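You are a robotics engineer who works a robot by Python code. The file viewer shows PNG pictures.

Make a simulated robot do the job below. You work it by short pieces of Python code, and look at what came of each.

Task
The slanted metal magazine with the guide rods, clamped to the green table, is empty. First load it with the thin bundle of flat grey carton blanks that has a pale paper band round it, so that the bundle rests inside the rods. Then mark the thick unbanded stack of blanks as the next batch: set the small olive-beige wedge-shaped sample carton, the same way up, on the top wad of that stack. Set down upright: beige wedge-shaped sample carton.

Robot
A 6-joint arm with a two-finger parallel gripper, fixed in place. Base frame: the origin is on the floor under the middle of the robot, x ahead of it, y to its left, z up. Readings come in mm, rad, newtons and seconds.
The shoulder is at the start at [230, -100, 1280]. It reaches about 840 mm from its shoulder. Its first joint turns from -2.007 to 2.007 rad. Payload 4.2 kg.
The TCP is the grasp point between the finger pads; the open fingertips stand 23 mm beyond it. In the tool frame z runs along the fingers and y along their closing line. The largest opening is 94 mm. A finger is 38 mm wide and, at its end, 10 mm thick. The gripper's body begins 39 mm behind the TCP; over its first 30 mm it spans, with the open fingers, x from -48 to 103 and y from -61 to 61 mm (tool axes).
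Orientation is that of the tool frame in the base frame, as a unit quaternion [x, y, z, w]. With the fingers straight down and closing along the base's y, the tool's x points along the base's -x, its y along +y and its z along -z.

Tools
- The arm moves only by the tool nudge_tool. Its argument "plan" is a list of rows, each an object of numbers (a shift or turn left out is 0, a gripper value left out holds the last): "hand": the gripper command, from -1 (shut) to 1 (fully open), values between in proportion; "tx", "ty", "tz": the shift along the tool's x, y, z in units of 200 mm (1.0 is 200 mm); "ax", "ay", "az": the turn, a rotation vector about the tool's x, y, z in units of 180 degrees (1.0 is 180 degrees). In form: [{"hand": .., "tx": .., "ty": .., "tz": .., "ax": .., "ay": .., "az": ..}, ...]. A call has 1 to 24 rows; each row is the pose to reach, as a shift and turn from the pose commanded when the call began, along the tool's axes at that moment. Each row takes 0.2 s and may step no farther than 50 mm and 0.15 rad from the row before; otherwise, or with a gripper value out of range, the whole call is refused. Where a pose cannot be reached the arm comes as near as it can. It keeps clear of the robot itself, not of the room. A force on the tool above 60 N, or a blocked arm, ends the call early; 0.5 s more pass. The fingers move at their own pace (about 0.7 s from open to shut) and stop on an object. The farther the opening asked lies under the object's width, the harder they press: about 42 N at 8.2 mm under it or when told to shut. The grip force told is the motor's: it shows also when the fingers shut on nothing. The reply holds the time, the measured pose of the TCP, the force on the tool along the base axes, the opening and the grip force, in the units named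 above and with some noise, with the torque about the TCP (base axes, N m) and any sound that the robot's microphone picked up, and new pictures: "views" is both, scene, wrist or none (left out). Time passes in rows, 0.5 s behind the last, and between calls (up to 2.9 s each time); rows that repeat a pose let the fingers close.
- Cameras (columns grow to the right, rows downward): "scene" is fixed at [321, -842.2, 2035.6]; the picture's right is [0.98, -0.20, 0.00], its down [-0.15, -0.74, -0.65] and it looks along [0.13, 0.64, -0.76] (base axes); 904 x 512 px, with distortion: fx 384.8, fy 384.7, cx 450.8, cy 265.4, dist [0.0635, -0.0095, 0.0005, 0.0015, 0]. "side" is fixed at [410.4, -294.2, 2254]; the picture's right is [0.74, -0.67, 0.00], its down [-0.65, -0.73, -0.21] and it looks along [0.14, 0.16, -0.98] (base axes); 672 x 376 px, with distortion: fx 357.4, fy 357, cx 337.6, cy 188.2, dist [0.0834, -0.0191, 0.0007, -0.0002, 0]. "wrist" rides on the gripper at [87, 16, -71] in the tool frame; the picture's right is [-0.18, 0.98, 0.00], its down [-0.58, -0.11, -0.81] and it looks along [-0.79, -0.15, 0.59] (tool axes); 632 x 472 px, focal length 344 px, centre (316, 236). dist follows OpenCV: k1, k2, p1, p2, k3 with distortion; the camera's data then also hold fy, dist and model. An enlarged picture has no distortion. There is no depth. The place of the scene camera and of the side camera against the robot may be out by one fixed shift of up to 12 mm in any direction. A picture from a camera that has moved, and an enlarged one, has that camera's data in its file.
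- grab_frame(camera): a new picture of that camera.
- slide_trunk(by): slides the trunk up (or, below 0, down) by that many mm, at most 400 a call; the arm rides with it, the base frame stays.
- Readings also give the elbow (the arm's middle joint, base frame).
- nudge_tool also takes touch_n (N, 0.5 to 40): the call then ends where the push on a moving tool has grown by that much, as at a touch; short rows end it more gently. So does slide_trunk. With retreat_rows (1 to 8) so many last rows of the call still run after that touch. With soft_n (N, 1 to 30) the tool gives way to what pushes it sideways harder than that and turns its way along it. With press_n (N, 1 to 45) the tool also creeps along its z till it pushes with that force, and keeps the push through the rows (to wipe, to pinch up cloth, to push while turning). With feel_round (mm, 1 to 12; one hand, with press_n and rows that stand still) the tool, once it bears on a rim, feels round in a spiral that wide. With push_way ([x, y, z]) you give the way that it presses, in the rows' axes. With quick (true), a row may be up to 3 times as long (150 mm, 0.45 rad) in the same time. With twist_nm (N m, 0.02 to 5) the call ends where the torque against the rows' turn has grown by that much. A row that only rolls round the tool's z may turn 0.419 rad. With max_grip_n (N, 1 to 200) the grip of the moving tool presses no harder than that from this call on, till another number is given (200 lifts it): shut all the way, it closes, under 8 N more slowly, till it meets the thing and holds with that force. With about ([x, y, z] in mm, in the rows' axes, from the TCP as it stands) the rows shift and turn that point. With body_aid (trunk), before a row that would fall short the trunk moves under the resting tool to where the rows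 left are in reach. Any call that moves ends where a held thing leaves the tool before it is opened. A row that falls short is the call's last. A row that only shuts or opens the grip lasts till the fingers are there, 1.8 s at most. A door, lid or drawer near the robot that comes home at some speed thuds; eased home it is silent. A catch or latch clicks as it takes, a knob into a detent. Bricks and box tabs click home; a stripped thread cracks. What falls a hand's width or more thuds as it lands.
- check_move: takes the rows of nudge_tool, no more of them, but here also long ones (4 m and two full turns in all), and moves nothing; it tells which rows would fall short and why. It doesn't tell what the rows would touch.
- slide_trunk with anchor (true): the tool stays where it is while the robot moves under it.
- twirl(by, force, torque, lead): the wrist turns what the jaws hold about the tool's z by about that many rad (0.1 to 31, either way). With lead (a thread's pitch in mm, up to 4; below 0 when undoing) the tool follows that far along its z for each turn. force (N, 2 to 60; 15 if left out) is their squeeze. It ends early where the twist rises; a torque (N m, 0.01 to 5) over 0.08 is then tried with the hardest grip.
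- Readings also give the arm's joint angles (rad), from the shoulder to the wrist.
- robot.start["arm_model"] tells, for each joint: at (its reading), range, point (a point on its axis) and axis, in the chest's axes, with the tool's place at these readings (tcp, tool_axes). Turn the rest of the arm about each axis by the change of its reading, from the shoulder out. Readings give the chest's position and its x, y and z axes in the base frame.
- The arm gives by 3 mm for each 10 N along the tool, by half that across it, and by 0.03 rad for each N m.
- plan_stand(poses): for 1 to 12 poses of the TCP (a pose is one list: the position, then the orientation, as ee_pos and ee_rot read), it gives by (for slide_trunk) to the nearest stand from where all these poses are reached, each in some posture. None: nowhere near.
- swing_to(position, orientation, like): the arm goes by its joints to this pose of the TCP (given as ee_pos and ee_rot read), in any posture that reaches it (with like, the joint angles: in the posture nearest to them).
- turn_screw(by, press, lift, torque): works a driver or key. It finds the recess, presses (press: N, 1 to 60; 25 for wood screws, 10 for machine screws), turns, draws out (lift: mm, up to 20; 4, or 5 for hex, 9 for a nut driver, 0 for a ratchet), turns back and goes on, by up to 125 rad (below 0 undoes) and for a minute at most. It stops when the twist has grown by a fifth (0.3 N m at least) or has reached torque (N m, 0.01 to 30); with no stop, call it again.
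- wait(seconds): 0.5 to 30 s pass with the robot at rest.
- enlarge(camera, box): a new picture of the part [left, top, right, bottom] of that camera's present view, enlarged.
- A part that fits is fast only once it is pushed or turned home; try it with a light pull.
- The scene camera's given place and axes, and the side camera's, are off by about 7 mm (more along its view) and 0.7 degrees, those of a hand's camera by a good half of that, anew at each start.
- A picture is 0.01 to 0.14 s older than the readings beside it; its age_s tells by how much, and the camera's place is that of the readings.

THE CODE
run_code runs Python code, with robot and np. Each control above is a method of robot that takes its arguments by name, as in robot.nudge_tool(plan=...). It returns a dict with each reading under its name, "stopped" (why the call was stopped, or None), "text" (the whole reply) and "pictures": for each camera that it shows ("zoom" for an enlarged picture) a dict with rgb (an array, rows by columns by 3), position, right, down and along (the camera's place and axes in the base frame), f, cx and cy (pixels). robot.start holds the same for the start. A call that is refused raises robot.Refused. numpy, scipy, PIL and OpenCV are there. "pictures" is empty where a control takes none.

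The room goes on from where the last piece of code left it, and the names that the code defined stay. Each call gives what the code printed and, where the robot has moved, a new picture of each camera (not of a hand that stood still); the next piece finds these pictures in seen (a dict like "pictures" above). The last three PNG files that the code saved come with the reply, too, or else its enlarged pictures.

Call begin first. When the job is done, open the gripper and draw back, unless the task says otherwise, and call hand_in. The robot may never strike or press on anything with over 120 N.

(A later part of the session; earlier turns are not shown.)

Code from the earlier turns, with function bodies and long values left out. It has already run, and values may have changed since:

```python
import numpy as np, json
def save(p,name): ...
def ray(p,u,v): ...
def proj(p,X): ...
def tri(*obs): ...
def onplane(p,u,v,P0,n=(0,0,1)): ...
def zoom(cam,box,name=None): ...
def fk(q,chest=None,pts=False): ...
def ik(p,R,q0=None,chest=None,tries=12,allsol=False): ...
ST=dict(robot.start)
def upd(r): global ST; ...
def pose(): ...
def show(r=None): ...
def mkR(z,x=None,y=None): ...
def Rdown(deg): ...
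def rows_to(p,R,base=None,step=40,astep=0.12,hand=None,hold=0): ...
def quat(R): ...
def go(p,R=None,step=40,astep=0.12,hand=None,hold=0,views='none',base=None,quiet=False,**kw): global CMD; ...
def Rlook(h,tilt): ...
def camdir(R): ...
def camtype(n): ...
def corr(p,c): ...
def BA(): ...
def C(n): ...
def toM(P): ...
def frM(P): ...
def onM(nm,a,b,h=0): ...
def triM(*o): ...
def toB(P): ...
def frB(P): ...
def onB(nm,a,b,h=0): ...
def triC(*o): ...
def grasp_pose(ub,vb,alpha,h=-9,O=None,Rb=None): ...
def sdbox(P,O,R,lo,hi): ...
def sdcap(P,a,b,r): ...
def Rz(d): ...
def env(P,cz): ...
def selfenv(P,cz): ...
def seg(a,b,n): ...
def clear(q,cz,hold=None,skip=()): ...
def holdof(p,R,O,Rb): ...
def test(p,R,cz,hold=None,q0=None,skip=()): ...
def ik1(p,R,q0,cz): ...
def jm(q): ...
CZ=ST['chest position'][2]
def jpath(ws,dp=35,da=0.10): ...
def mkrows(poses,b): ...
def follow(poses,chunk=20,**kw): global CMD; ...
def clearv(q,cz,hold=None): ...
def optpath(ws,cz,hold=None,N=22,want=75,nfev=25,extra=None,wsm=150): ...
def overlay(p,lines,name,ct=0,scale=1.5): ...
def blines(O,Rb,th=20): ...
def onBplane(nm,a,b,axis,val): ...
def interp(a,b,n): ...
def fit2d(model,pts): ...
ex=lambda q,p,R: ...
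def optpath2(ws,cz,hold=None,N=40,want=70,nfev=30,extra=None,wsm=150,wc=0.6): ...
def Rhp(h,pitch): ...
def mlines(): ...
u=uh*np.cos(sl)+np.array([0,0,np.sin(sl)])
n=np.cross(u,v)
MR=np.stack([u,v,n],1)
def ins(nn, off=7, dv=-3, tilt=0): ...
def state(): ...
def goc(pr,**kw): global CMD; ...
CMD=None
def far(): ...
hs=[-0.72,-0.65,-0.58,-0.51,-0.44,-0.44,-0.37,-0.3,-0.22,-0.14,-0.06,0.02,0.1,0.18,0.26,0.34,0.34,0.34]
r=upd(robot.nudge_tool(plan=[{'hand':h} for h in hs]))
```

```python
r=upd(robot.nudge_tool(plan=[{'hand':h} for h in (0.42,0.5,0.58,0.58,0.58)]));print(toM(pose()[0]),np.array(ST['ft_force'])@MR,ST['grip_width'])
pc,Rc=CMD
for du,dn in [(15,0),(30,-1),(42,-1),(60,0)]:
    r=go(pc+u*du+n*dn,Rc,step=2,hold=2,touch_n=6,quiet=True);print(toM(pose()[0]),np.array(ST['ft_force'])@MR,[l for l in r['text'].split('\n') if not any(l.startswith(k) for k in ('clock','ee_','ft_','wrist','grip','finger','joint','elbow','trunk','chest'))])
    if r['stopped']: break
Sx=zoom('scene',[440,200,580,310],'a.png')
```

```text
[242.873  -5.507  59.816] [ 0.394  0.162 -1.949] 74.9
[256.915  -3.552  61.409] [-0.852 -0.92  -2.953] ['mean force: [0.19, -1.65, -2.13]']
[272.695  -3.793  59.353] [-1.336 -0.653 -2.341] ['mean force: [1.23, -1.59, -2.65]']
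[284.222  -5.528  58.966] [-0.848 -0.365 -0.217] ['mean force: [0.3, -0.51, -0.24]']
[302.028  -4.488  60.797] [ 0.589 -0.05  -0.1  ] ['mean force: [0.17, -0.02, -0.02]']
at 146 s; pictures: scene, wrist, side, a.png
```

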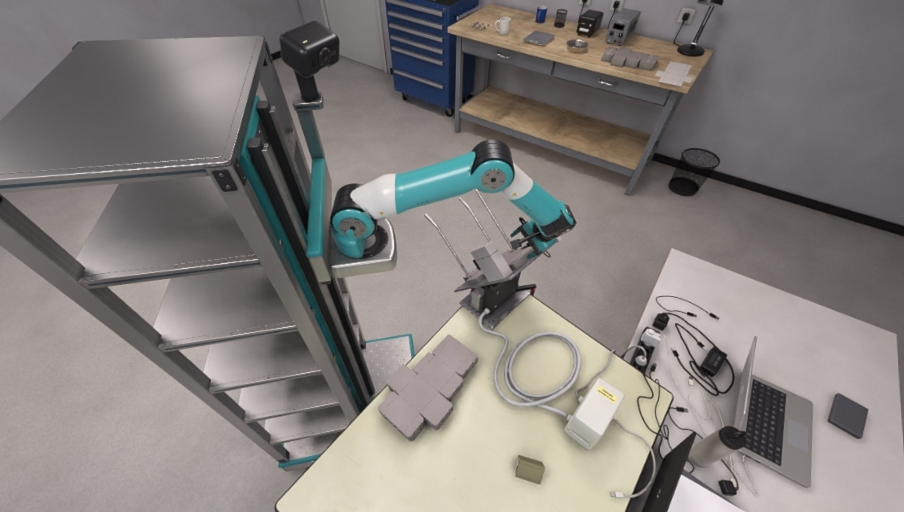

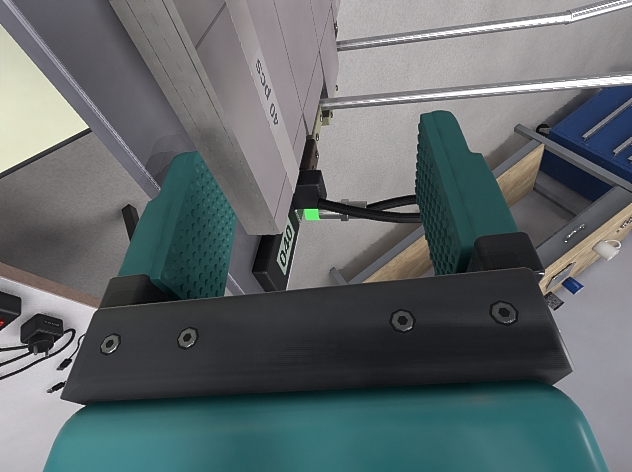

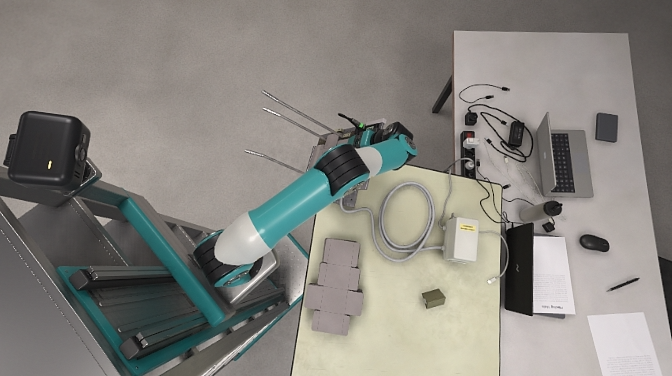

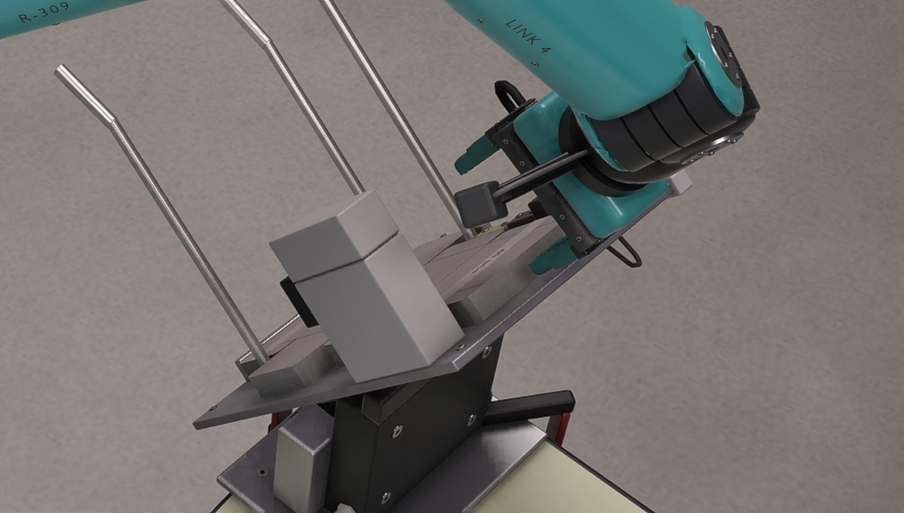

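```python
q=np.array(ST['joint angles'])
K=[CMD,(pc+u*95+n*25,Rc),(pc+u*170+n*120,Rc),(np.array([600,60,1400.]),Rdown(0)),(np.array([510,215,1370.]),Rdown(-42))]
P=[]
for a,b,n_ in zip(K[:-1],K[1:],(4,6,10,10)): P+=interp(a,b,n_)
worst=[]
for p,R in P:
    q,e=ik1(p,R,q,CZ);worst.append((clear(q,CZ)[0],round(e,1)))
print(worst)
if min(w[0][0] for w in worst[3:])>20:
    follow(P[:10]);follow(P[10:]+[P[-1]])
    r=upd(robot.nudge_tool(plan=[{'hand':1}]*2))
    Wm=zoom('wrist',[170,0,510,280],'a.png');zoom('side',[280,100,400,205],'b.png')
```

```text
[((13, 'arm-plate'), np.float64(0.0)), ((22, 'arm-plate'), np.float64(0.0)), ((32, 'arm-plate'), np.float64(0.0)), ((42, 'arm-plate'), np.float64(0.0)), ((63, 'arm-plate'), np.float64(0.0)), ((83, 'arm-plate'), np.float64(0.0)), ((103, 'arm-plate'), np.float64(0.0)), ((116, 'arm-D'), np.float64(0.0)), ((127, 'arm-D'), np.float64(0.0)), ((139, 'arm-D'), np.float64(0.0)), ((139, 'arm-D'), np.float64(0.0)), ((134, 'arm-col'), np.float64(0.0)), ((129, 'arm-col'), np.float64(0.0)), ((124, 'arm-col'), np.float64(0.0)), ((119, 'arm-col'), np.float64(0.0)), ((115, 'arm-col'), np.float64(0.0)), ((110, 'arm-col'), np.float64(0.0)), ((106, 'arm-col'), np.float64(0.0)), ((103, 'arm-col'), np.float64(0.0)), ((100, 'arm-col'), np.float64(0.0)), ((99, 'arm-col'), np.float64(0.0)), ((98, 'arm-col'), np.float64(0.0)), ((98, 'arm-col'), np.float64(0.0)), ((97, 'arm-col'), np.float64(0.0)), ((97, 'arm-col'), np.float64(0.0)), ((92, 'arm-head'), np.float64(0.0)), ((86, 'arm-head'), np.float64(0.0)), ((79, 'arm-head'), np.float64(0.0)), ((72, 'arm-head'), np.float64(0.0)), ((65, 'arm-head'), np.float64(0.0))]
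{'stopped': None, 'ee_pos': [705.6, -49.6, 1317.4], 'ee_rot': [-0.274, 0.927, 0.247, -0.073], 'ft_force': [0.1, 0.1, 0.4], 'wrist_torque': [-0.01, 0.01, -0.01], 'grip_width': 74.7, 'finger_force': 0.1, 'joint angles': [0.164, 0.799, 0.0, 1.407, -0.979, 1.112, 0.119], 'chest position': [230.4, 1.4, 1388.9]} []
{'stopped': None, 'ee_pos': [510.6, 213.7, 1368.4], 'ee_rot': [0.358, 0.934, 0.001, 0.003], 'ft_force': [-0.3, -0.5, -0.5], 'wrist_torque': [0.0, -0.01, -0.03], 'grip_width': 74.7, 'finger_force': 0.1, 'joint angles': [-0.843, 0.347, 0.0, 1.88, 0.007, 0.911, 1.569], 'chest position': [230.3, 1.3, 1388.9]} []
{'stopped': None, 'ee_pos': [510.6, 213.7, 1368.5], 'ee_rot': [0.357, 0.934, 0.001, 0.003], 'ft_force': [-1.0, 1.1, -0.4], 'wrist_torque': [-0.03, 0.01, 0.01], 'grip_width': 74.7, 'finger_force': 0.1, 'joint angles': [-0.843, 0.347, 0.0, 1.881, 0.005, 0.911, 1.567], 'chest position': [230.3, 1.4, 1388.9]} []
at 155 s; pictures: scene, wrist, side, a.png, b.png
```

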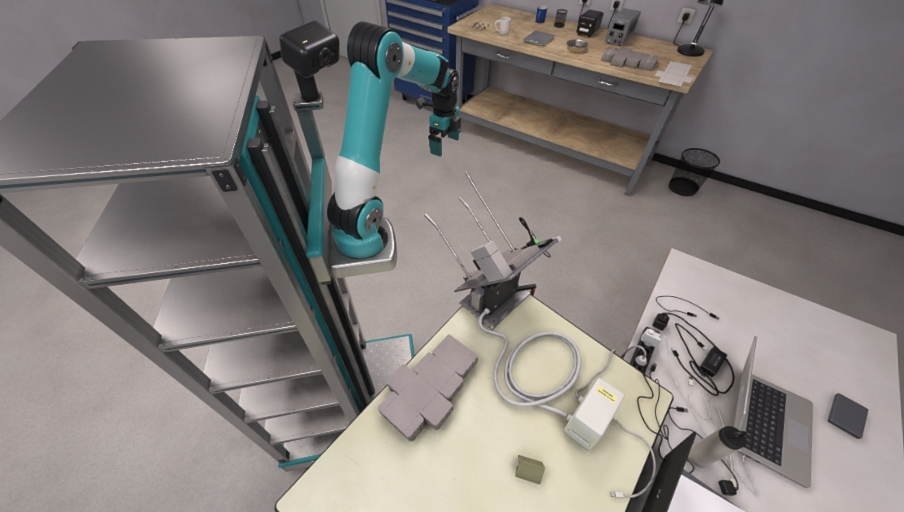

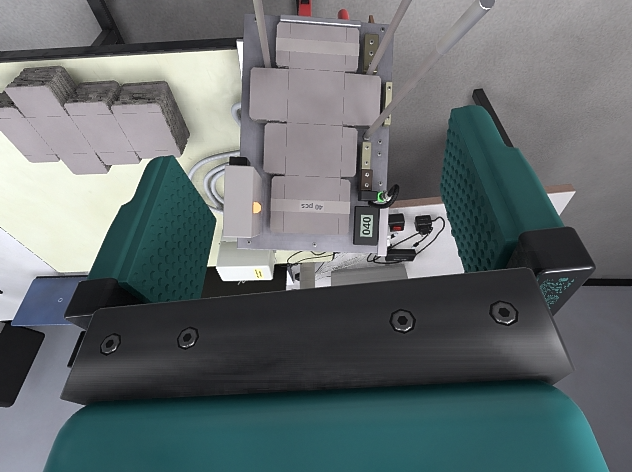

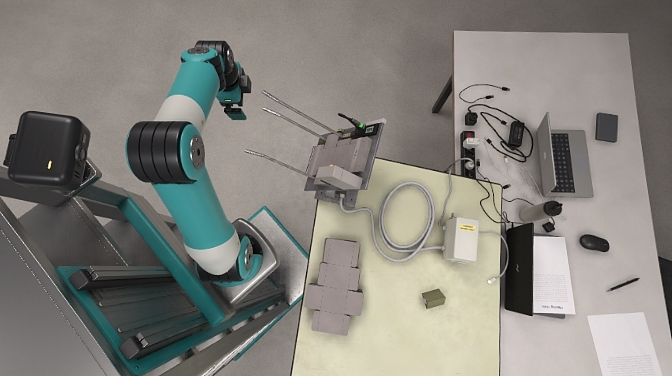

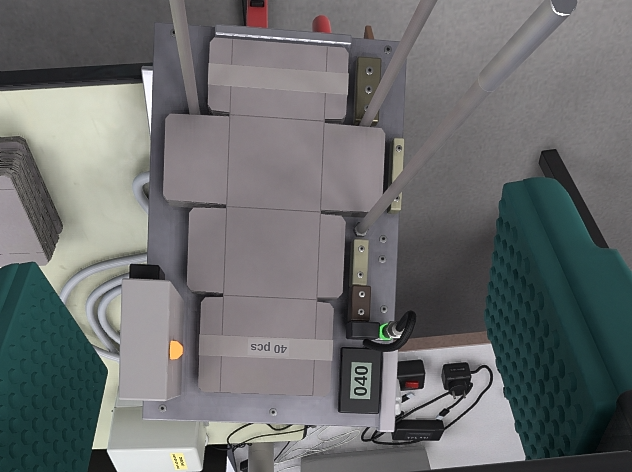

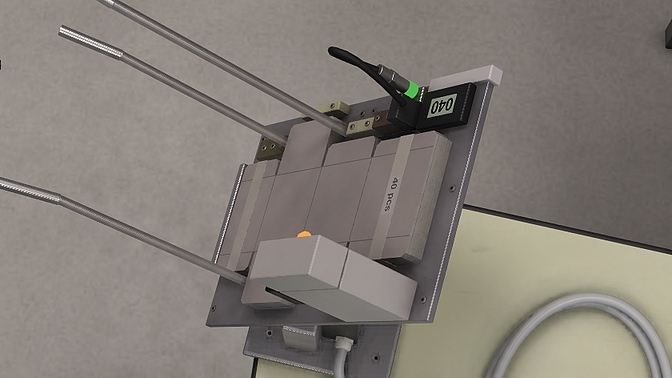

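```python
Sw=zoom('scene',[490,440,570,500],'a.png');Dw=zoom('side',[403,275,463,320],'b.png')
print(triC(('Sw',353,131),('S0',513,458)) if False else '')
print(onplane(C('S0'),530,468,830),onplane(C('D0'),433,298,830))
r=go((640,-80,1400),Rdown(-60),quiet=True)
r=go((560,-400,1300),Rdown(-75),quiet=True)
r=upd(robot.slide_trunk(by=-200));CMD=None;show(r);CZ=ST['chest position'][2]
```

```text
[ 601.194 -626.193  830.   ] [ 603.833 -616.526  830.   ]
{'stopped': None, 'ee_pos': [559.7, -398.7, 1099.4], 'ee_rot': [0.607, 0.794, 0.001, -0.001], 'ft_force': [0.7, -0.2, -0.1], 'wrist_torque': [-0.01, 0.01, -0.03], 'grip_width': 93.5, 'finger_force': 0.1, 'joint angles': [0.738, 0.524, 0.0, 1.866, -0.002, 0.752, 0.569], 'chest position': [230.0, 0.2, 1193.7]} []
at 162 s; pictures: scene, wrist, side, a.png, b.png
```

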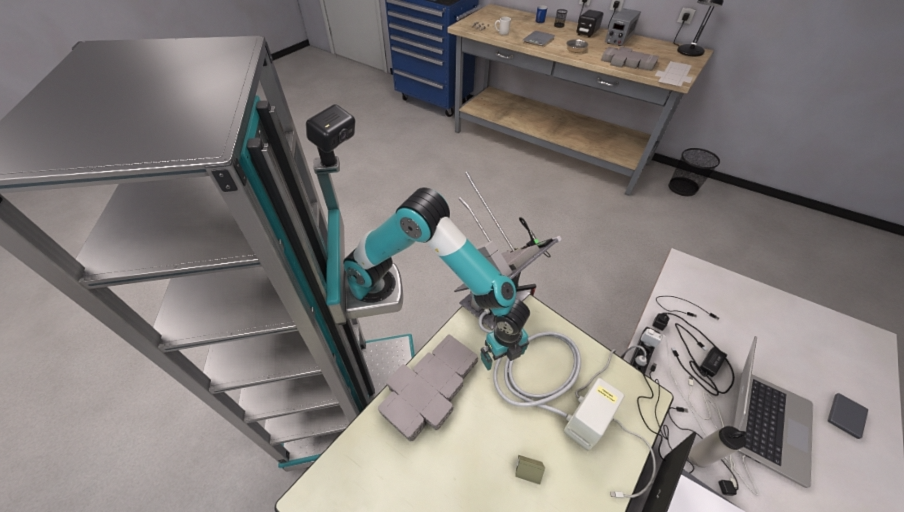

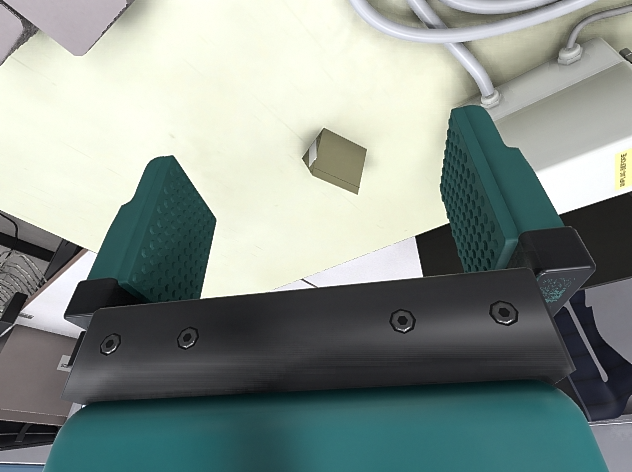

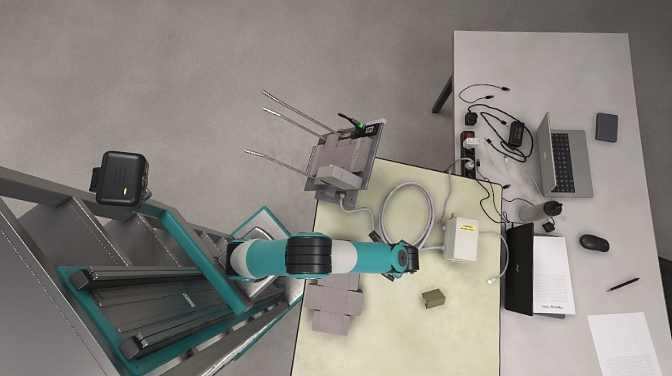

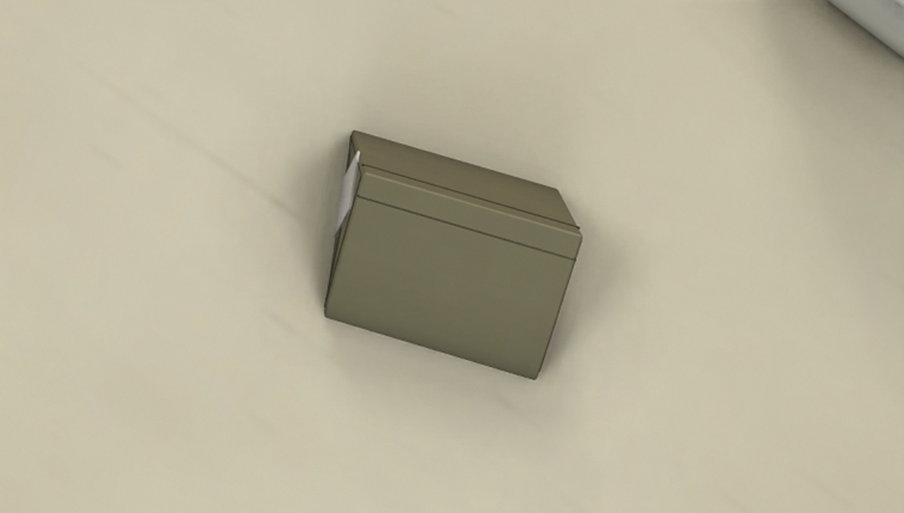

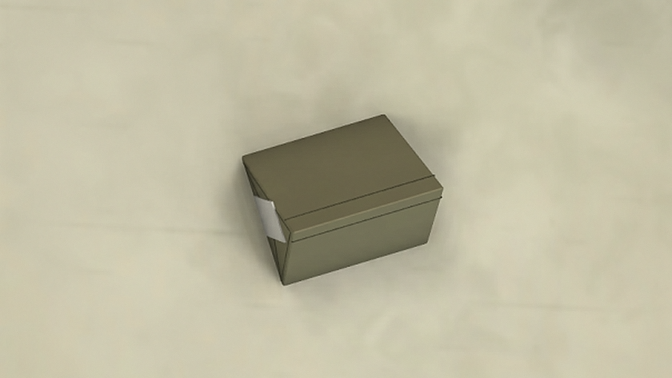

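```python
Ww1=zoom('wrist',[285,115,385,205],'a.png')
r=go((520,-590,960),Rdown(-15),hold=2)
W=robot.grab_frame(camera='wrist')['pictures']['wrist'];uv=proj(C('W'),[602,-620,830])[0];print(uv)
Ww2=zoom('wrist',[int(uv[0]-90),max(0,int(uv[1]-70)),int(uv[0]+90),int(uv[1]+70)],'b.png')
```

```text
{'stopped': None, 'ee_pos': [519.1, -590.9, 958.8], 'ee_rot': [0.13, 0.991, 0.001, 0.001], 'ft_force': [0.9, -0.1, -0.7], 'wrist_torque': [0.03, 0.01, 0.01], 'grip_width': 93.5, 'finger_force': 0.1, 'joint angles': [1.038, 1.065, 0.0, 1.292, -0.003, 0.785, -0.775], 'chest position': [230.0, 0.2, 1193.7]} []
[325.994 158.522]
at 165 s; pictures: scene, wrist, side, a.png, b.png
```

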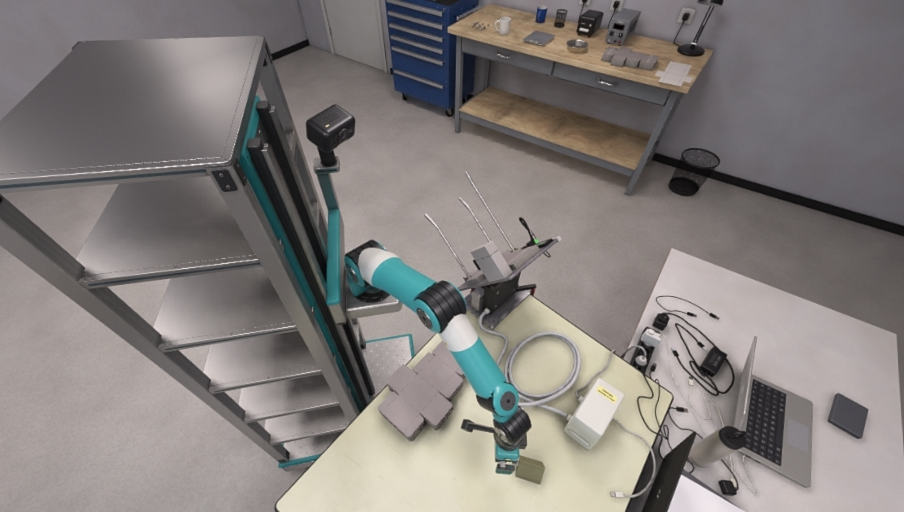

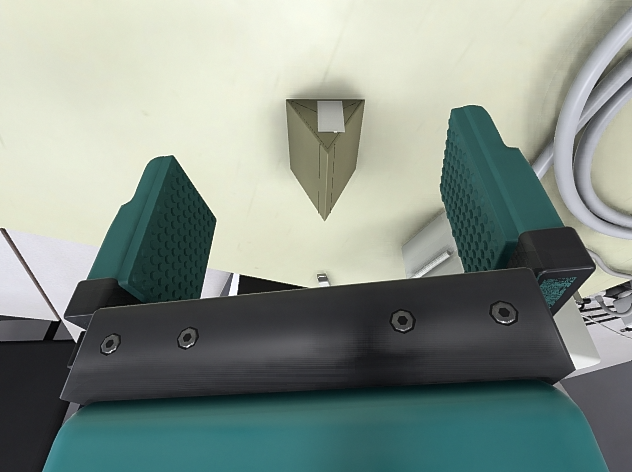

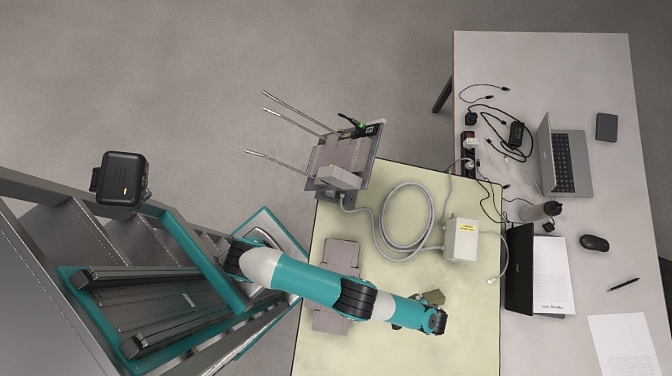

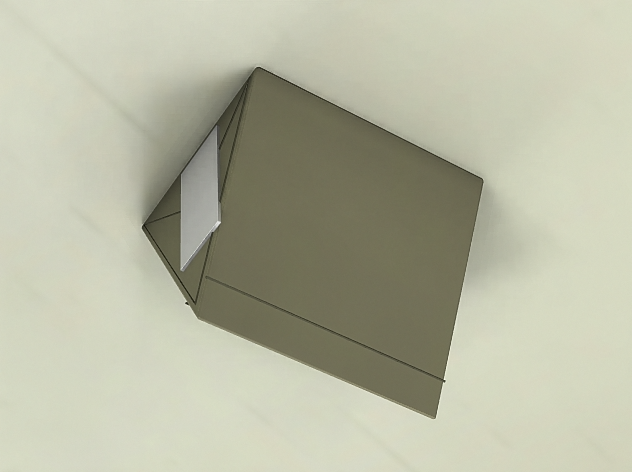

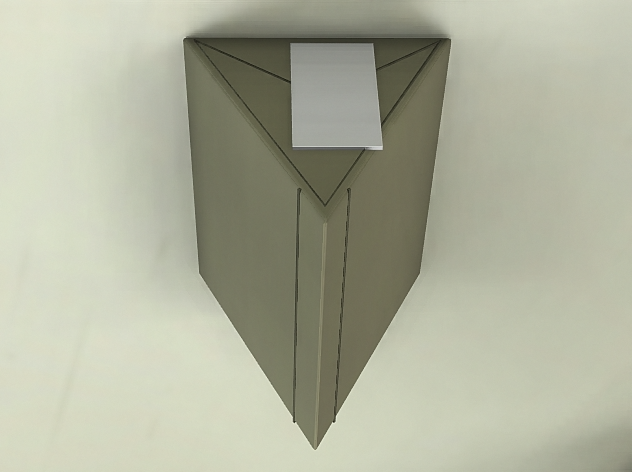

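```python
wd={'nL':[('Ww1',257,67),('Ww2',451,38),('Sw',353,131),('Dw',243,157)],'nR':[('Ww1',142,228),('Ww2',184,38),('Sw',325,316),('Dw',283,285)],
'fL':[('Ww1',483,180),('Ww2',419,273),('Sw',557,189),('Dw',385,114)],'fR':[('Ww2',200,273),('Sw',536,379),('Dw',427,243)],
'rn':[('Ww1',200,319),('Ww2',325,221),('Sw',367,172),('Dw',293,235)],'rf':[('Ww1',435,418),('Ww2',315,449),('Sw',582,234),('Dw',443,188)]}
WD={}
for k,o in wd.items():
    ow=[a for a in o if a[0][0]=='W'];WD[k]=triC(*(ow if len(ow)>1 else o))[0];print(k,triC(*o),WD[k])
print(np.linalg.norm(WD['rn']-WD['rf']),np.linalg.norm(WD['nL']-WD['fL']),np.linalg.norm(WD['nL']-WD['nR']))
d=(WD['rf']-WD['rn'])+(WD['fL']-WD['nL']);print(np.degrees(np.arctan2(d[1],d[0])), (WD['rf']+WD['rn'])/2,(WD['fL']+WD['nR'])/2)
Ss=zoom('scene',[365,320,495,450],'a.png');Ds=zoom('side',[290,228,385,345],'b.png')
```

```text
nL (array([ 586.8, -581.5,  799.2]), [1.0, 1.1, 0.6, 1.8]) [ 586.4 -580.2  800.2]
nR (array([ 560.8, -634.1,  799. ]), [0.9, 0.9, 0.6, 1.3]) [ 560.6 -632.9  800.1]
fL (array([ 648.8, -611.9,  799.4]), [1.2, 0.9, 0.7, 1.8]) [ 648.1 -610.6  800.4]
fR (array([ 622.7, -664.9,  800.5]), [1.1, 0.7, 1.4]) [ 622.7 -664.9  800.5]
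rn (array([ 573.7, -607.7,  860.2]), [0.7, 0.8, 0.3, 1.6]) [ 574.  -606.9  860.3]
rf (array([ 635.7, -637.9,  860.1]), [1.1, 0.7, 0.5, 1.5]) [ 635.1 -636.8  860.7]
68.02484840115413 68.78291939137219 58.67657113363042
-26.1529931785741 [ 604.55 -621.85  860.5 ] [ 604.35 -621.75  800.25]
at 165 s; pictures: a.png, b.png
```

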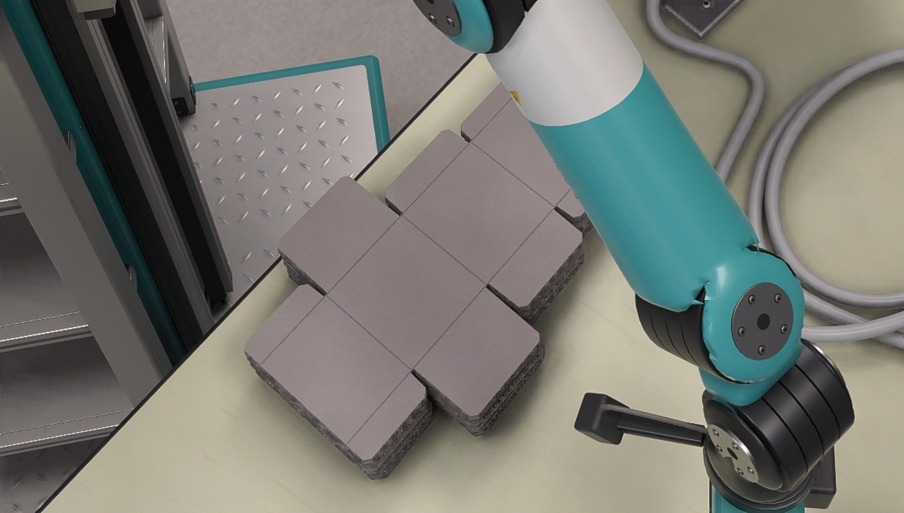

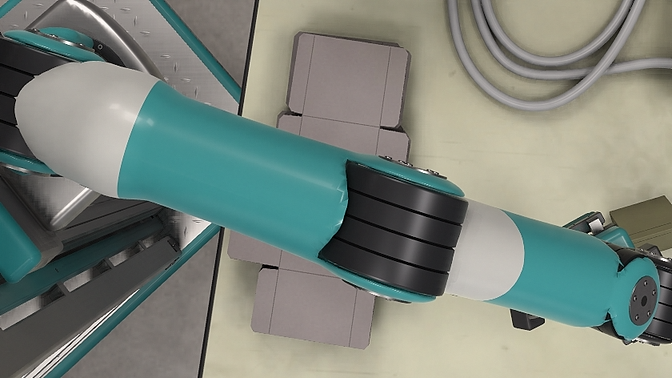

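```python
pW=np.array([604.5,-621.8,832.]);RW=Rdown(-116.15)
cs=[onplane(C('Ss'),a,b,865.3) for a,b in [(400,216),(488,285),(326,295),(414,371),(469,141),(554,209)]];print(np.round(cs,1))
pS=(cs[0]+cs[1])/2;print('stack centre',pS,toB(pS))
for cz in (1190,1130,1080):
    print(cz)
    for p in (pW,pW+[0,0,110],np.r_[pS[:2],897],np.r_[pS[:2],980]): test(p,RW,cz,skip=('arm-table','arm-stack'))
```

```text
[[ 324.6 -310.9  865.3]
 [ 384.3 -380.   865.3]
 [ 259.6 -364.6  865.3]
 [ 318.5 -435.   865.3]
 [ 389.7 -256.1  865.3]
 [ 447.2 -327.9  865.3]]
stack centre [ 354.479 -345.436  865.3  ] [ 92.897 -17.637 -20.4  ]
1190
[ 604. -622.  832.] [ 0.95  1.74  0.    0.22 -0.    1.17  1.08] 3.6 [(123, 'arm-col'), (130, 'arm-plat'), (202, 'arm-sh'), (224, 'arm-plate'), (227, 'arm-D')]
[ 604. -622.  942.] [ 0.95  1.36  0.    0.68 -0.    1.1   1.08] 0.0 [(125, 'arm-col'), (179, 'arm-plat'), (215, 'arm-sh'), (246, 'arm-plate'), (249, 'arm-D')]
[ 354. -345.  897.] [ 1.1   0.88  0.    2.43 -0.   -0.17  0.93] 0.0 [(81, 'arm-plat'), (105, 'arm-col'), (165, 'arm-sh'), (193, 'arm-brk'), (222, 'arm-plate')]
[ 354. -345.  980.] [ 1.1   0.57  0.    2.51 -0.    0.06  0.93] 0.0 [(37, 'arm-plat'), (95, 'arm-col'), (122, 'arm-sh'), (176, 'arm-brk'), (218, 'arm-D')]
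1130
[ 604. -622.  832.] [ 0.95  1.49  0.    0.56 -0.    1.09  1.08] 0.0 [(125, 'arm-col'), (160, 'arm-plat'), (214, 'arm-sh'), (225, 'arm-plate'), (230, 'arm-D')]
[ 604. -622.  942.] [ 0.95  1.25  0.    0.72 -0.    1.17  1.08] 0.0 [(124, 'arm-col'), (197, 'arm-plat'), (215, 'arm-sh'), (238, 'arm-plate'), (246, 'arm-D')]
[ 354. -345.  897.] [ 1.1   0.66  0.    2.49 -0.   -0.01  0.93] 0.0 [(40, 'arm-plat'), (98, 'arm-col'), (132, 'arm-sh'), (177, 'arm-brk'), (222, 'arm-plate')]
[ 354. -345.  980.] [ 1.1   0.36  0.    2.51 -0.    0.28  0.93] 0.0 [(37, 'arm-plat'), (87, 'arm-col'), (110, 'arm-sh'), (176, 'arm-brk'), (218, 'arm-D')]
1080
[ 604. -622.  832.] [ 0.95  1.36  0.    0.68 -0.    1.1   1.08] 0.0 [(125, 'arm-col'), (179, 'arm-plat'), (215, 'arm-sh'), (225, 'arm-plate'), (229, 'arm-D')]
[ 604. -622.  942.] [ 0.95  1.18  0.    0.71 -0.    1.25  1.08] 0.0 [(123, 'arm-col'), (208, 'arm-plat'), (215, 'arm-sh'), (231, 'arm-plate'), (238, 'arm-D')]
[ 354. -345.  897.] [ 1.1   0.47  0.    2.51 -0.    0.15  0.93] 0.0 [(37, 'arm-plat'), (92, 'arm-col'), (114, 'arm-sh'), (176, 'arm-brk'), (222, 'arm-plate')]
[ 354. -345.  980.] [ 1.1   0.19  0.    2.48 -0.    0.47  0.93] 0.0 [(54, 'arm-plat'), (80, 'arm-col'), (109, 'arm-sh'), (176, 'arm-brk'), (218, 'arm-D')]
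at 165 s; pictures: none, as the robot has not moved
```

```python
r=go((560,-580,1020),RW,quiet=True)
r=upd(robot.slide_trunk(by=-62));CMD=None;show(r);CZ=ST['chest position'][2]
r=go(pW+[0,0,85],RW,step=20,hold=2)
CMD=None
r=go(pW+[0,0,55],RW,step=8,hold=2,touch_n=3)
W=robot.grab_frame(camera='wrist')['pictures']['wrist']
overlay(W,[([WD[k] for k in ['nL','nR','rn','nL','fL','fR','rf','fL']],'red'),([WD['rn'],WD['rf']],'red')],'a.png')
```

```text
{'stopped': None, 'ee_pos': [559.1, -581.2, 955.7], 'ee_rot': [0.849, 0.529, 0.0, 0.001], 'ft_force': [-0.6, 0.0, -0.7], 'wrist_torque': [-0.03, 0.03, -0.03], 'grip_width': 93.5, 'finger_force': 0.1, 'joint angles': [0.97, 0.984, 0.0, 1.227, 0.0, 0.925, 1.058], 'chest position': [230.3, 0.3, 1127.3]} []
{'stopped': None, 'ee_pos': [604.6, -622.0, 918.0], 'ee_rot': [0.849, 0.529, 0.0, 0.001], 'ft_force': [0.0, -0.3, 0.2], 'wrist_torque': [0.04, 0.02, 0.01], 'grip_width': 93.5, 'finger_force': 0.0, 'joint angles': [0.948, 1.278, 0.0, 0.726, 0.002, 1.134, 1.079], 'chest position': [230.4, 0.3, 1127.4]} []
{'stopped': None, 'ee_pos': [605.0, -621.2, 884.7], 'ee_rot': [0.849, 0.529, 0.0, 0.001], 'ft_force': [-1.1, -0.3, -0.1], 'wrist_torque': [0.03, -0.03, 0.02], 'grip_width': 93.5, 'finger_force': 0.1, 'joint angles': [0.946, 1.344, 0.0, 0.7, 0.0, 1.094, 1.08], 'chest position': [230.4, 0.3, 1127.4]} []
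at 173 s; pictures: scene, wrist, side, a.png
```

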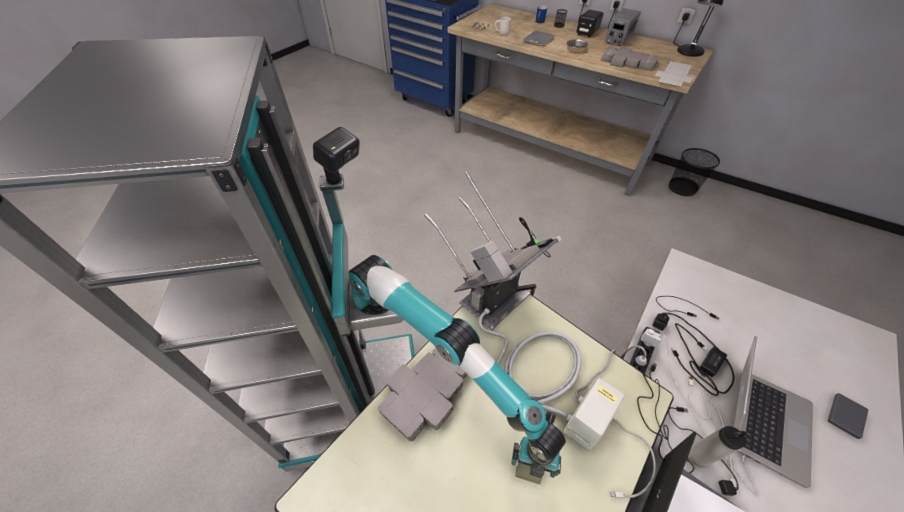

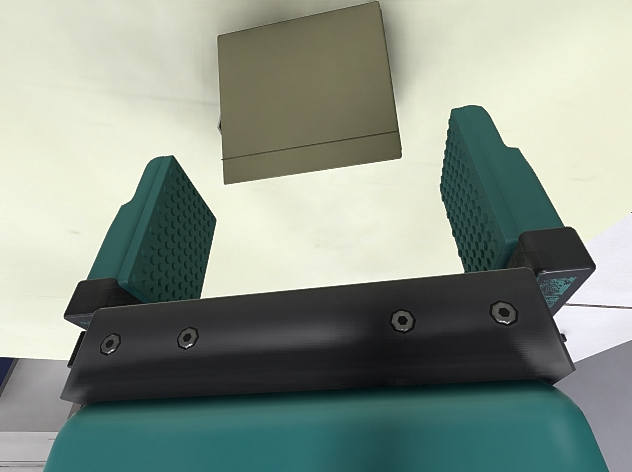

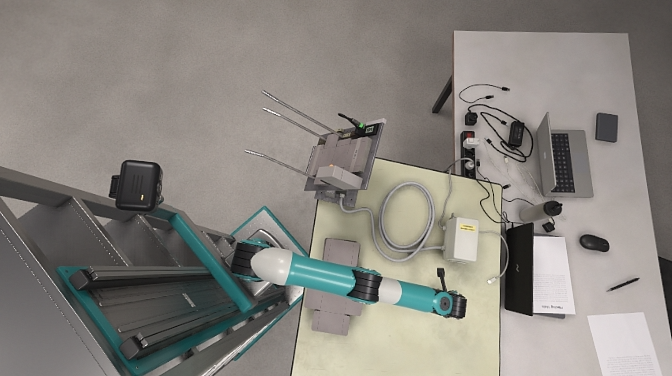

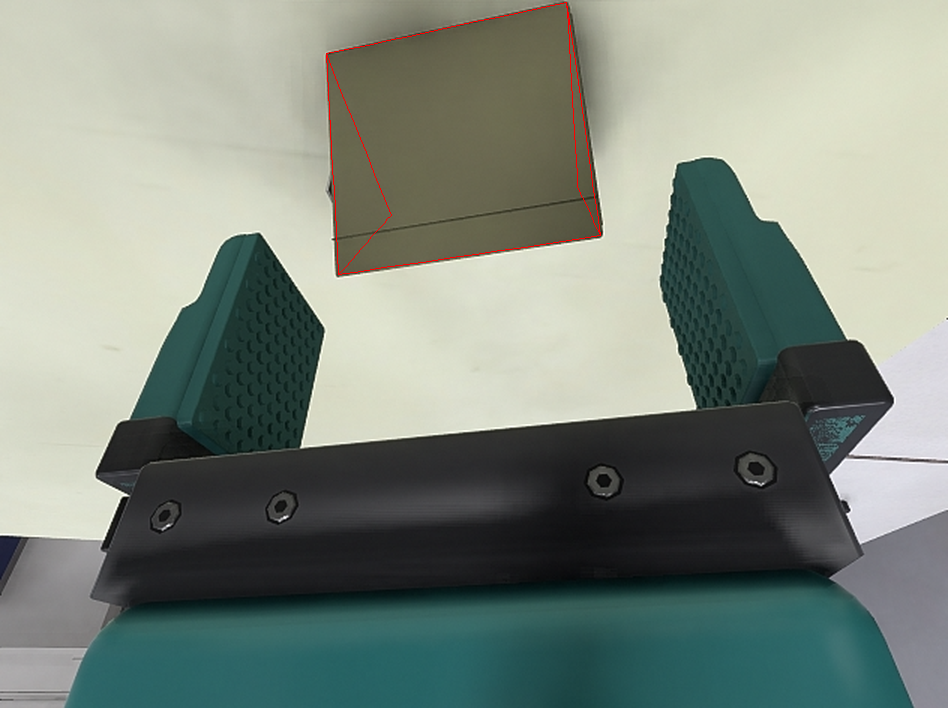

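```python
r=go(pW+[0,0,3],RW,step=5,hold=2,touch_n=3)
if not r['stopped']:
    r=upd(robot.nudge_tool(plan=[{'hand':0.68}]*2));show(r)
    r=upd(robot.nudge_tool(plan=[{'hand':-1}]*8,max_grip_n=7));show(r)
    pw0=pose()[0];print(pw0)
    if 60<ST['grip_width']<76:
        r=go(pW+[0,0,35],RW,step=6,hold=3)
zoom('scene',[480,420,590,505],'a.png');
```

```text
{'stopped': None, 'ee_pos': [604.7, -621.4, 834.4], 'ee_rot': [0.849, 0.529, 0.0, 0.001], 'ft_force': [0.1, 0.1, 0.4], 'wrist_torque': [0.02, 0.04, -0.02], 'grip_width': 93.5, 'finger_force': 0.1, 'joint angles': [0.948, 1.463, 0.0, 0.609, 0.0, 1.065, 1.08], 'chest position': [230.4, 0.3, 1127.4]} []
{'stopped': None, 'ee_pos': [604.8, -621.5, 834.3], 'ee_rot': [0.849, 0.529, 0.0, 0.001], 'ft_force': [-1.0, -0.2, 1.2], 'wrist_torque': [-0.02, 0.01, 0.02], 'grip_width': 78.5, 'finger_force': 0.1, 'joint angles': [0.948, 1.464, 0.0, 0.607, 0.0, 1.066, 1.08], 'chest position': [230.4, 0.3, 1127.4]} []
{'stopped': None, 'ee_pos': [604.5, -621.6, 834.4], 'ee_rot': [0.849, 0.529, 0.0, 0.0], 'ft_force': [-0.1, -0.3, 0.4], 'wrist_torque': [0.02, 0.04, 0.01], 'grip_width': 68.6, 'finger_force': 7.9, 'joint angles': [0.948, 1.464, 0.0, 0.606, 0.002, 1.068, 1.079], 'chest position': [230.4, 0.3, 1127.4]} []
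[ 604.5 -621.6  834.4]
{'stopped': None, 'ee_pos': [604.7, -621.0, 865.6], 'ee_rot': [0.849, 0.529, 0.0, 0.0], 'ft_force': [0.4, 0.0, -0.8], 'wrist_torque': [-0.01, -0.03, 0.0], 'grip_width': 68.6, 'finger_force': 7.2, 'joint angles': [0.948, 1.384, 0.0, 0.675, 0.0, 1.079, 1.08], 'chest position': [230.4, 0.3, 1127.4]} []
at 181 s; pictures: scene, wrist, side, a.png
```

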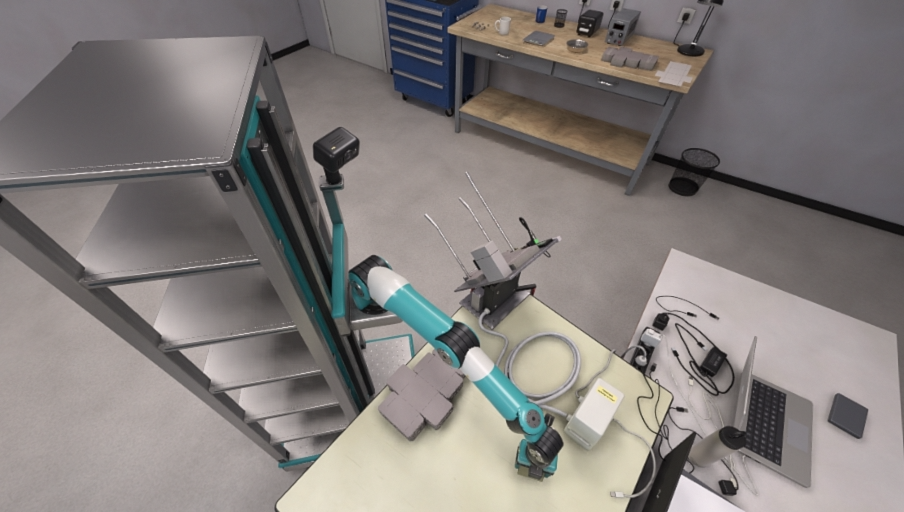

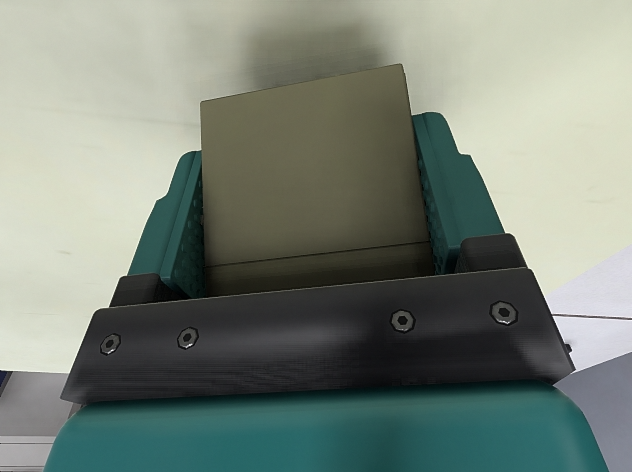

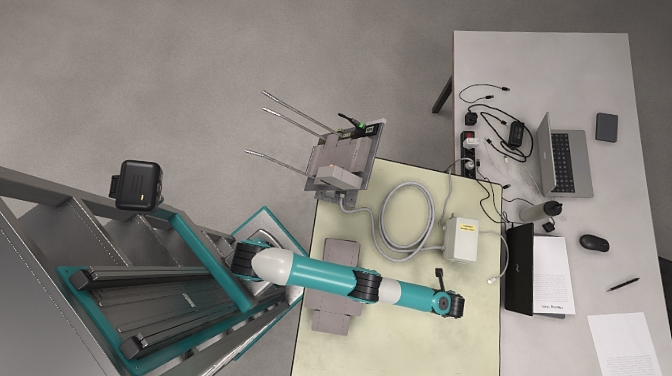

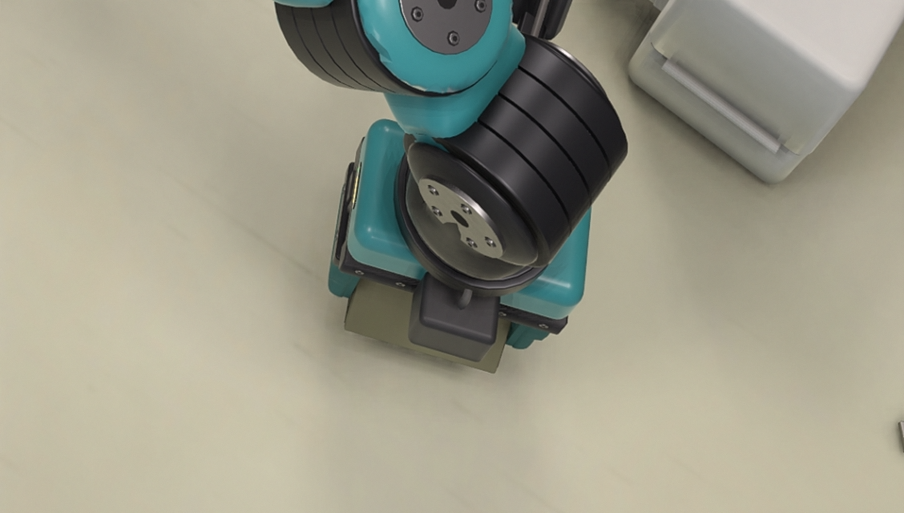

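```python
r=go(pW+[0,0,120],RW,step=20,quiet=True)
r=go((480,-485,960),RW,step=20,quiet=True)
r=upd(robot.slide_trunk(by=170));CMD=None;show(r);CZ=ST['chest position'][2]
for z in (990,900): test(np.r_[pS[:2],z],RW,CZ,skip=('arm-stack',))
r=go(np.r_[pS[:2],970],RW,step=20,hold=1)
CMD=None
r=go(np.r_[pS[:2],920],RW,step=8,hold=2,touch_n=3)
zoom('scene',[365,300,495,450],'a.png');
```

```text
{'stopped': None, 'ee_pos': [482.3, -484.0, 1131.2], 'ee_rot': [0.849, 0.529, 0.0, 0.0], 'ft_force': [0.8, -0.5, -0.2], 'wrist_torque': [0.02, 0.0, -0.01], 'grip_width': 68.6, 'finger_force': 7.8, 'joint angles': [0.99, 0.693, 0.0, 1.838, 0.0, 0.607, 1.037], 'chest position': [230.5, 0.4, 1296.1]} []
[ 354. -345.  990.] [ 1.1   0.92  0.    2.42 -0.   -0.2   0.93] 0.0 [(92, 'arm-plat'), (106, 'arm-col'), (162, 'arm-table'), (169, 'arm-sh'), (196, 'arm-brk')]
[ 354. -345.  900.] [ 1.1   1.22  0.    2.25 -0.   -0.33  0.93] 0.0 [(72, 'arm-table'), (111, 'arm-col'), (117, 'arm-plat'), (195, 'arm-sh'), (206, 'arm-brk')]
{'stopped': None, 'ee_pos': [355.0, -345.2, 969.6], 'ee_rot': [0.849, 0.529, 0.0, 0.001], 'ft_force': [-0.1, -0.9, -0.8], 'wrist_torque': [0.03, 0.0, 0.02], 'grip_width': 68.6, 'finger_force': 7.6, 'joint angles': [1.101, 0.991, 0.0, 2.391, -0.002, -0.244, 0.925], 'chest position': [230.6, 0.5, 1296.2]} []
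{'stopped': None, 'ee_pos': [353.0, -345.7, 921.2], 'ee_rot': [0.849, 0.529, 0.0, 0.001], 'ft_force': [-0.4, -0.7, 0.3], 'wrist_torque': [-0.02, 0.01, 0.01], 'grip_width': 68.6, 'finger_force': 7.6, 'joint angles': [1.105, 1.152, 0.0, 2.302, 0.0, -0.316, 0.923], 'chest position': [230.5, 0.4, 1296.2]} []
at 193 s; pictures: scene, wrist, side, a.png
```

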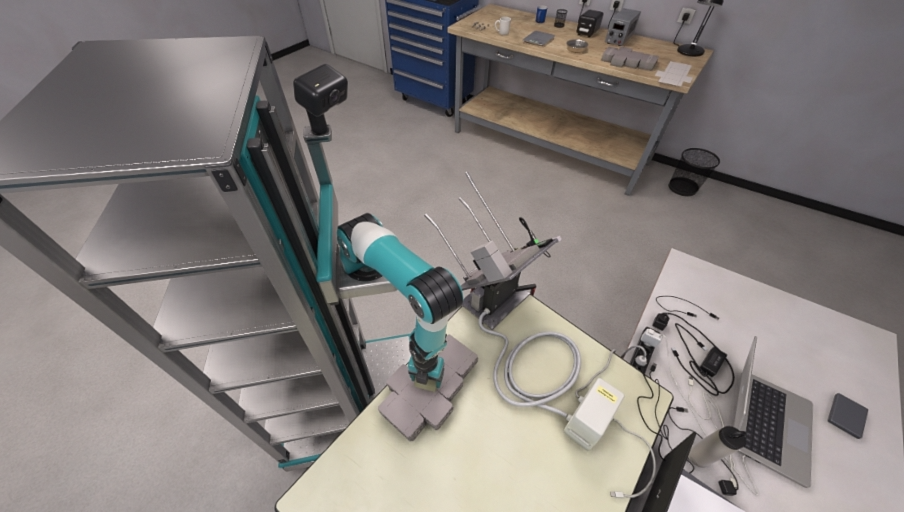

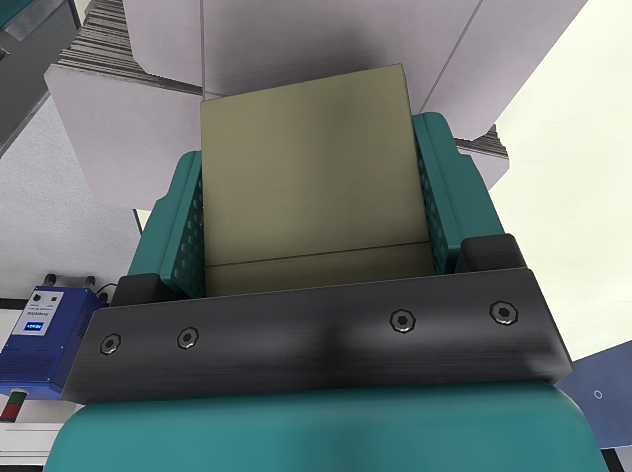

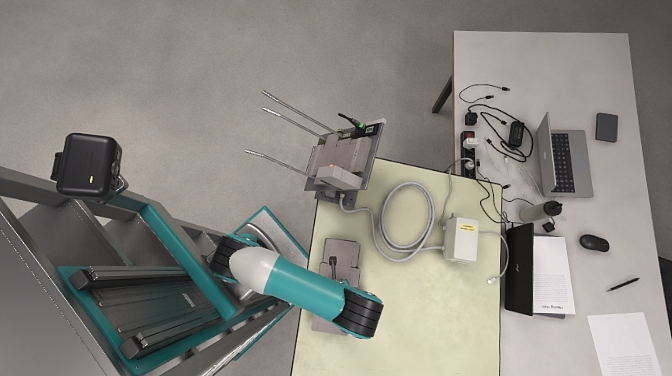

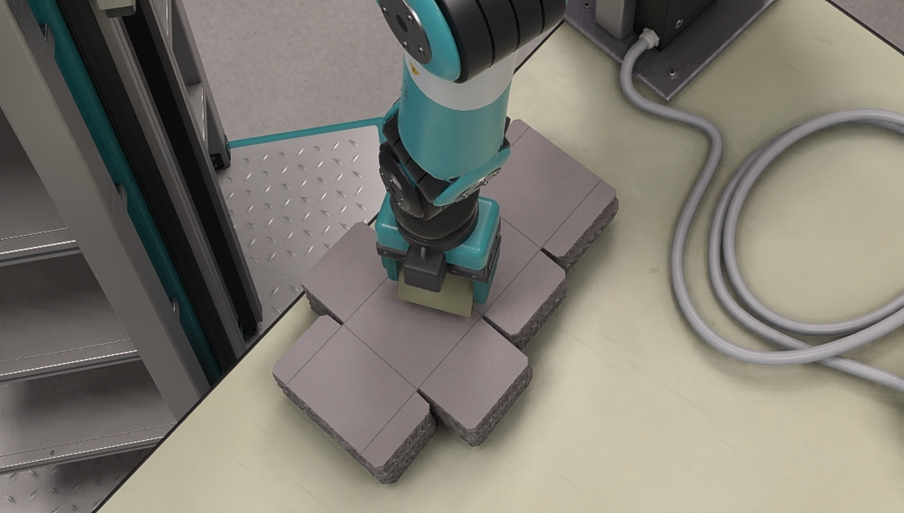

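```python
r=go(np.r_[pS[:2],904],RW,step=3,hold=2,touch_n=2)
if not r['stopped']:
    r=go(np.r_[pS[:2],894],RW,step=1,hold=2,touch_n=2)
r=upd(robot.wait(seconds=0.6));show(r)
```

```text
{'stopped': None, 'ee_pos': [353.0, -346.9, 905.6], 'ee_rot': [0.849, 0.529, 0.0, 0.001], 'ft_force': [-0.4, 0.0, -0.4], 'wrist_torque': [0.01, -0.02, 0.01], 'grip_width': 68.6, 'finger_force': 7.5, 'joint angles': [1.105, 1.203, 0.0, 2.265, 0.0, -0.33, 0.923], 'chest position': [230.5, 0.4, 1296.1]} []
clock: 196.9
ee_pos: [354.9, -343.8, 900.1]
ee_rot: [0.849, 0.529, 0.0, 0.0]
ft_force: [-0.1, 0.4, 1.1]
wrist_torque: [-0.05, 0.02, -0.02]
grip_width: 68.6
finger_force: 7.5
joint angles: [1.1, 1.222, 0.0, 2.257, 0.0, -0.339, 0.929]
elbow: [385.8, -406.1, 1380.1]
joints allow a turn about the tool's z of: [2.094, -3.84]
trunk travel left (down, up): [-891.0, 99.0]
chest position: [230.5, 0.5, 1296.1]
chest axes: [[1.0, 0.0, 0.0], [0.0, 1.0, 0.0001], [0.0, -0.0001, 1.0]]
stopped in row 8: the force on the tool changed by as much as was asked; the commanded pose now lies on the row's line, as far along as the tool got{'stopped': "stopped in row 8: the force on the tool changed by as much as was asked; the commanded pose now lies on the row's line, as far along as the tool got", 'ee_pos': [354.9, -343.8, 900.1], 'ee_rot': [0.849, 0.529, 0.0, 0.0], 'ft_force': [-0.1, 0.4, 1.1], 'wrist_torque': [-0.05, 0.02, -0.02], 'grip_width': 68.6, 'finger_force': 7.5, 'joint angles': [1.1, 1.222, 0.0, 2.257, 0.0, -0.339, 0.929], 'chest position': [230.5, 0.5, 1296.1]} []
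{'stopped': None, 'ee_pos': [353.4, -345.2, 900.1], 'ee_rot': [0.849, 0.529, 0.0, 0.0], 'ft_force': [-0.2, 0.3, -0.6], 'wrist_torque': [0.0, 0.01, -0.04], 'grip_width': 68.6, 'finger_force': 7.5, 'joint angles': [1.103, 1.22, 0.0, 2.253, 0.0, -0.335, 0.925], 'chest position': [230.5, 0.5, 1296.1]} []
at 197 s; pictures: scene, wrist, side
```

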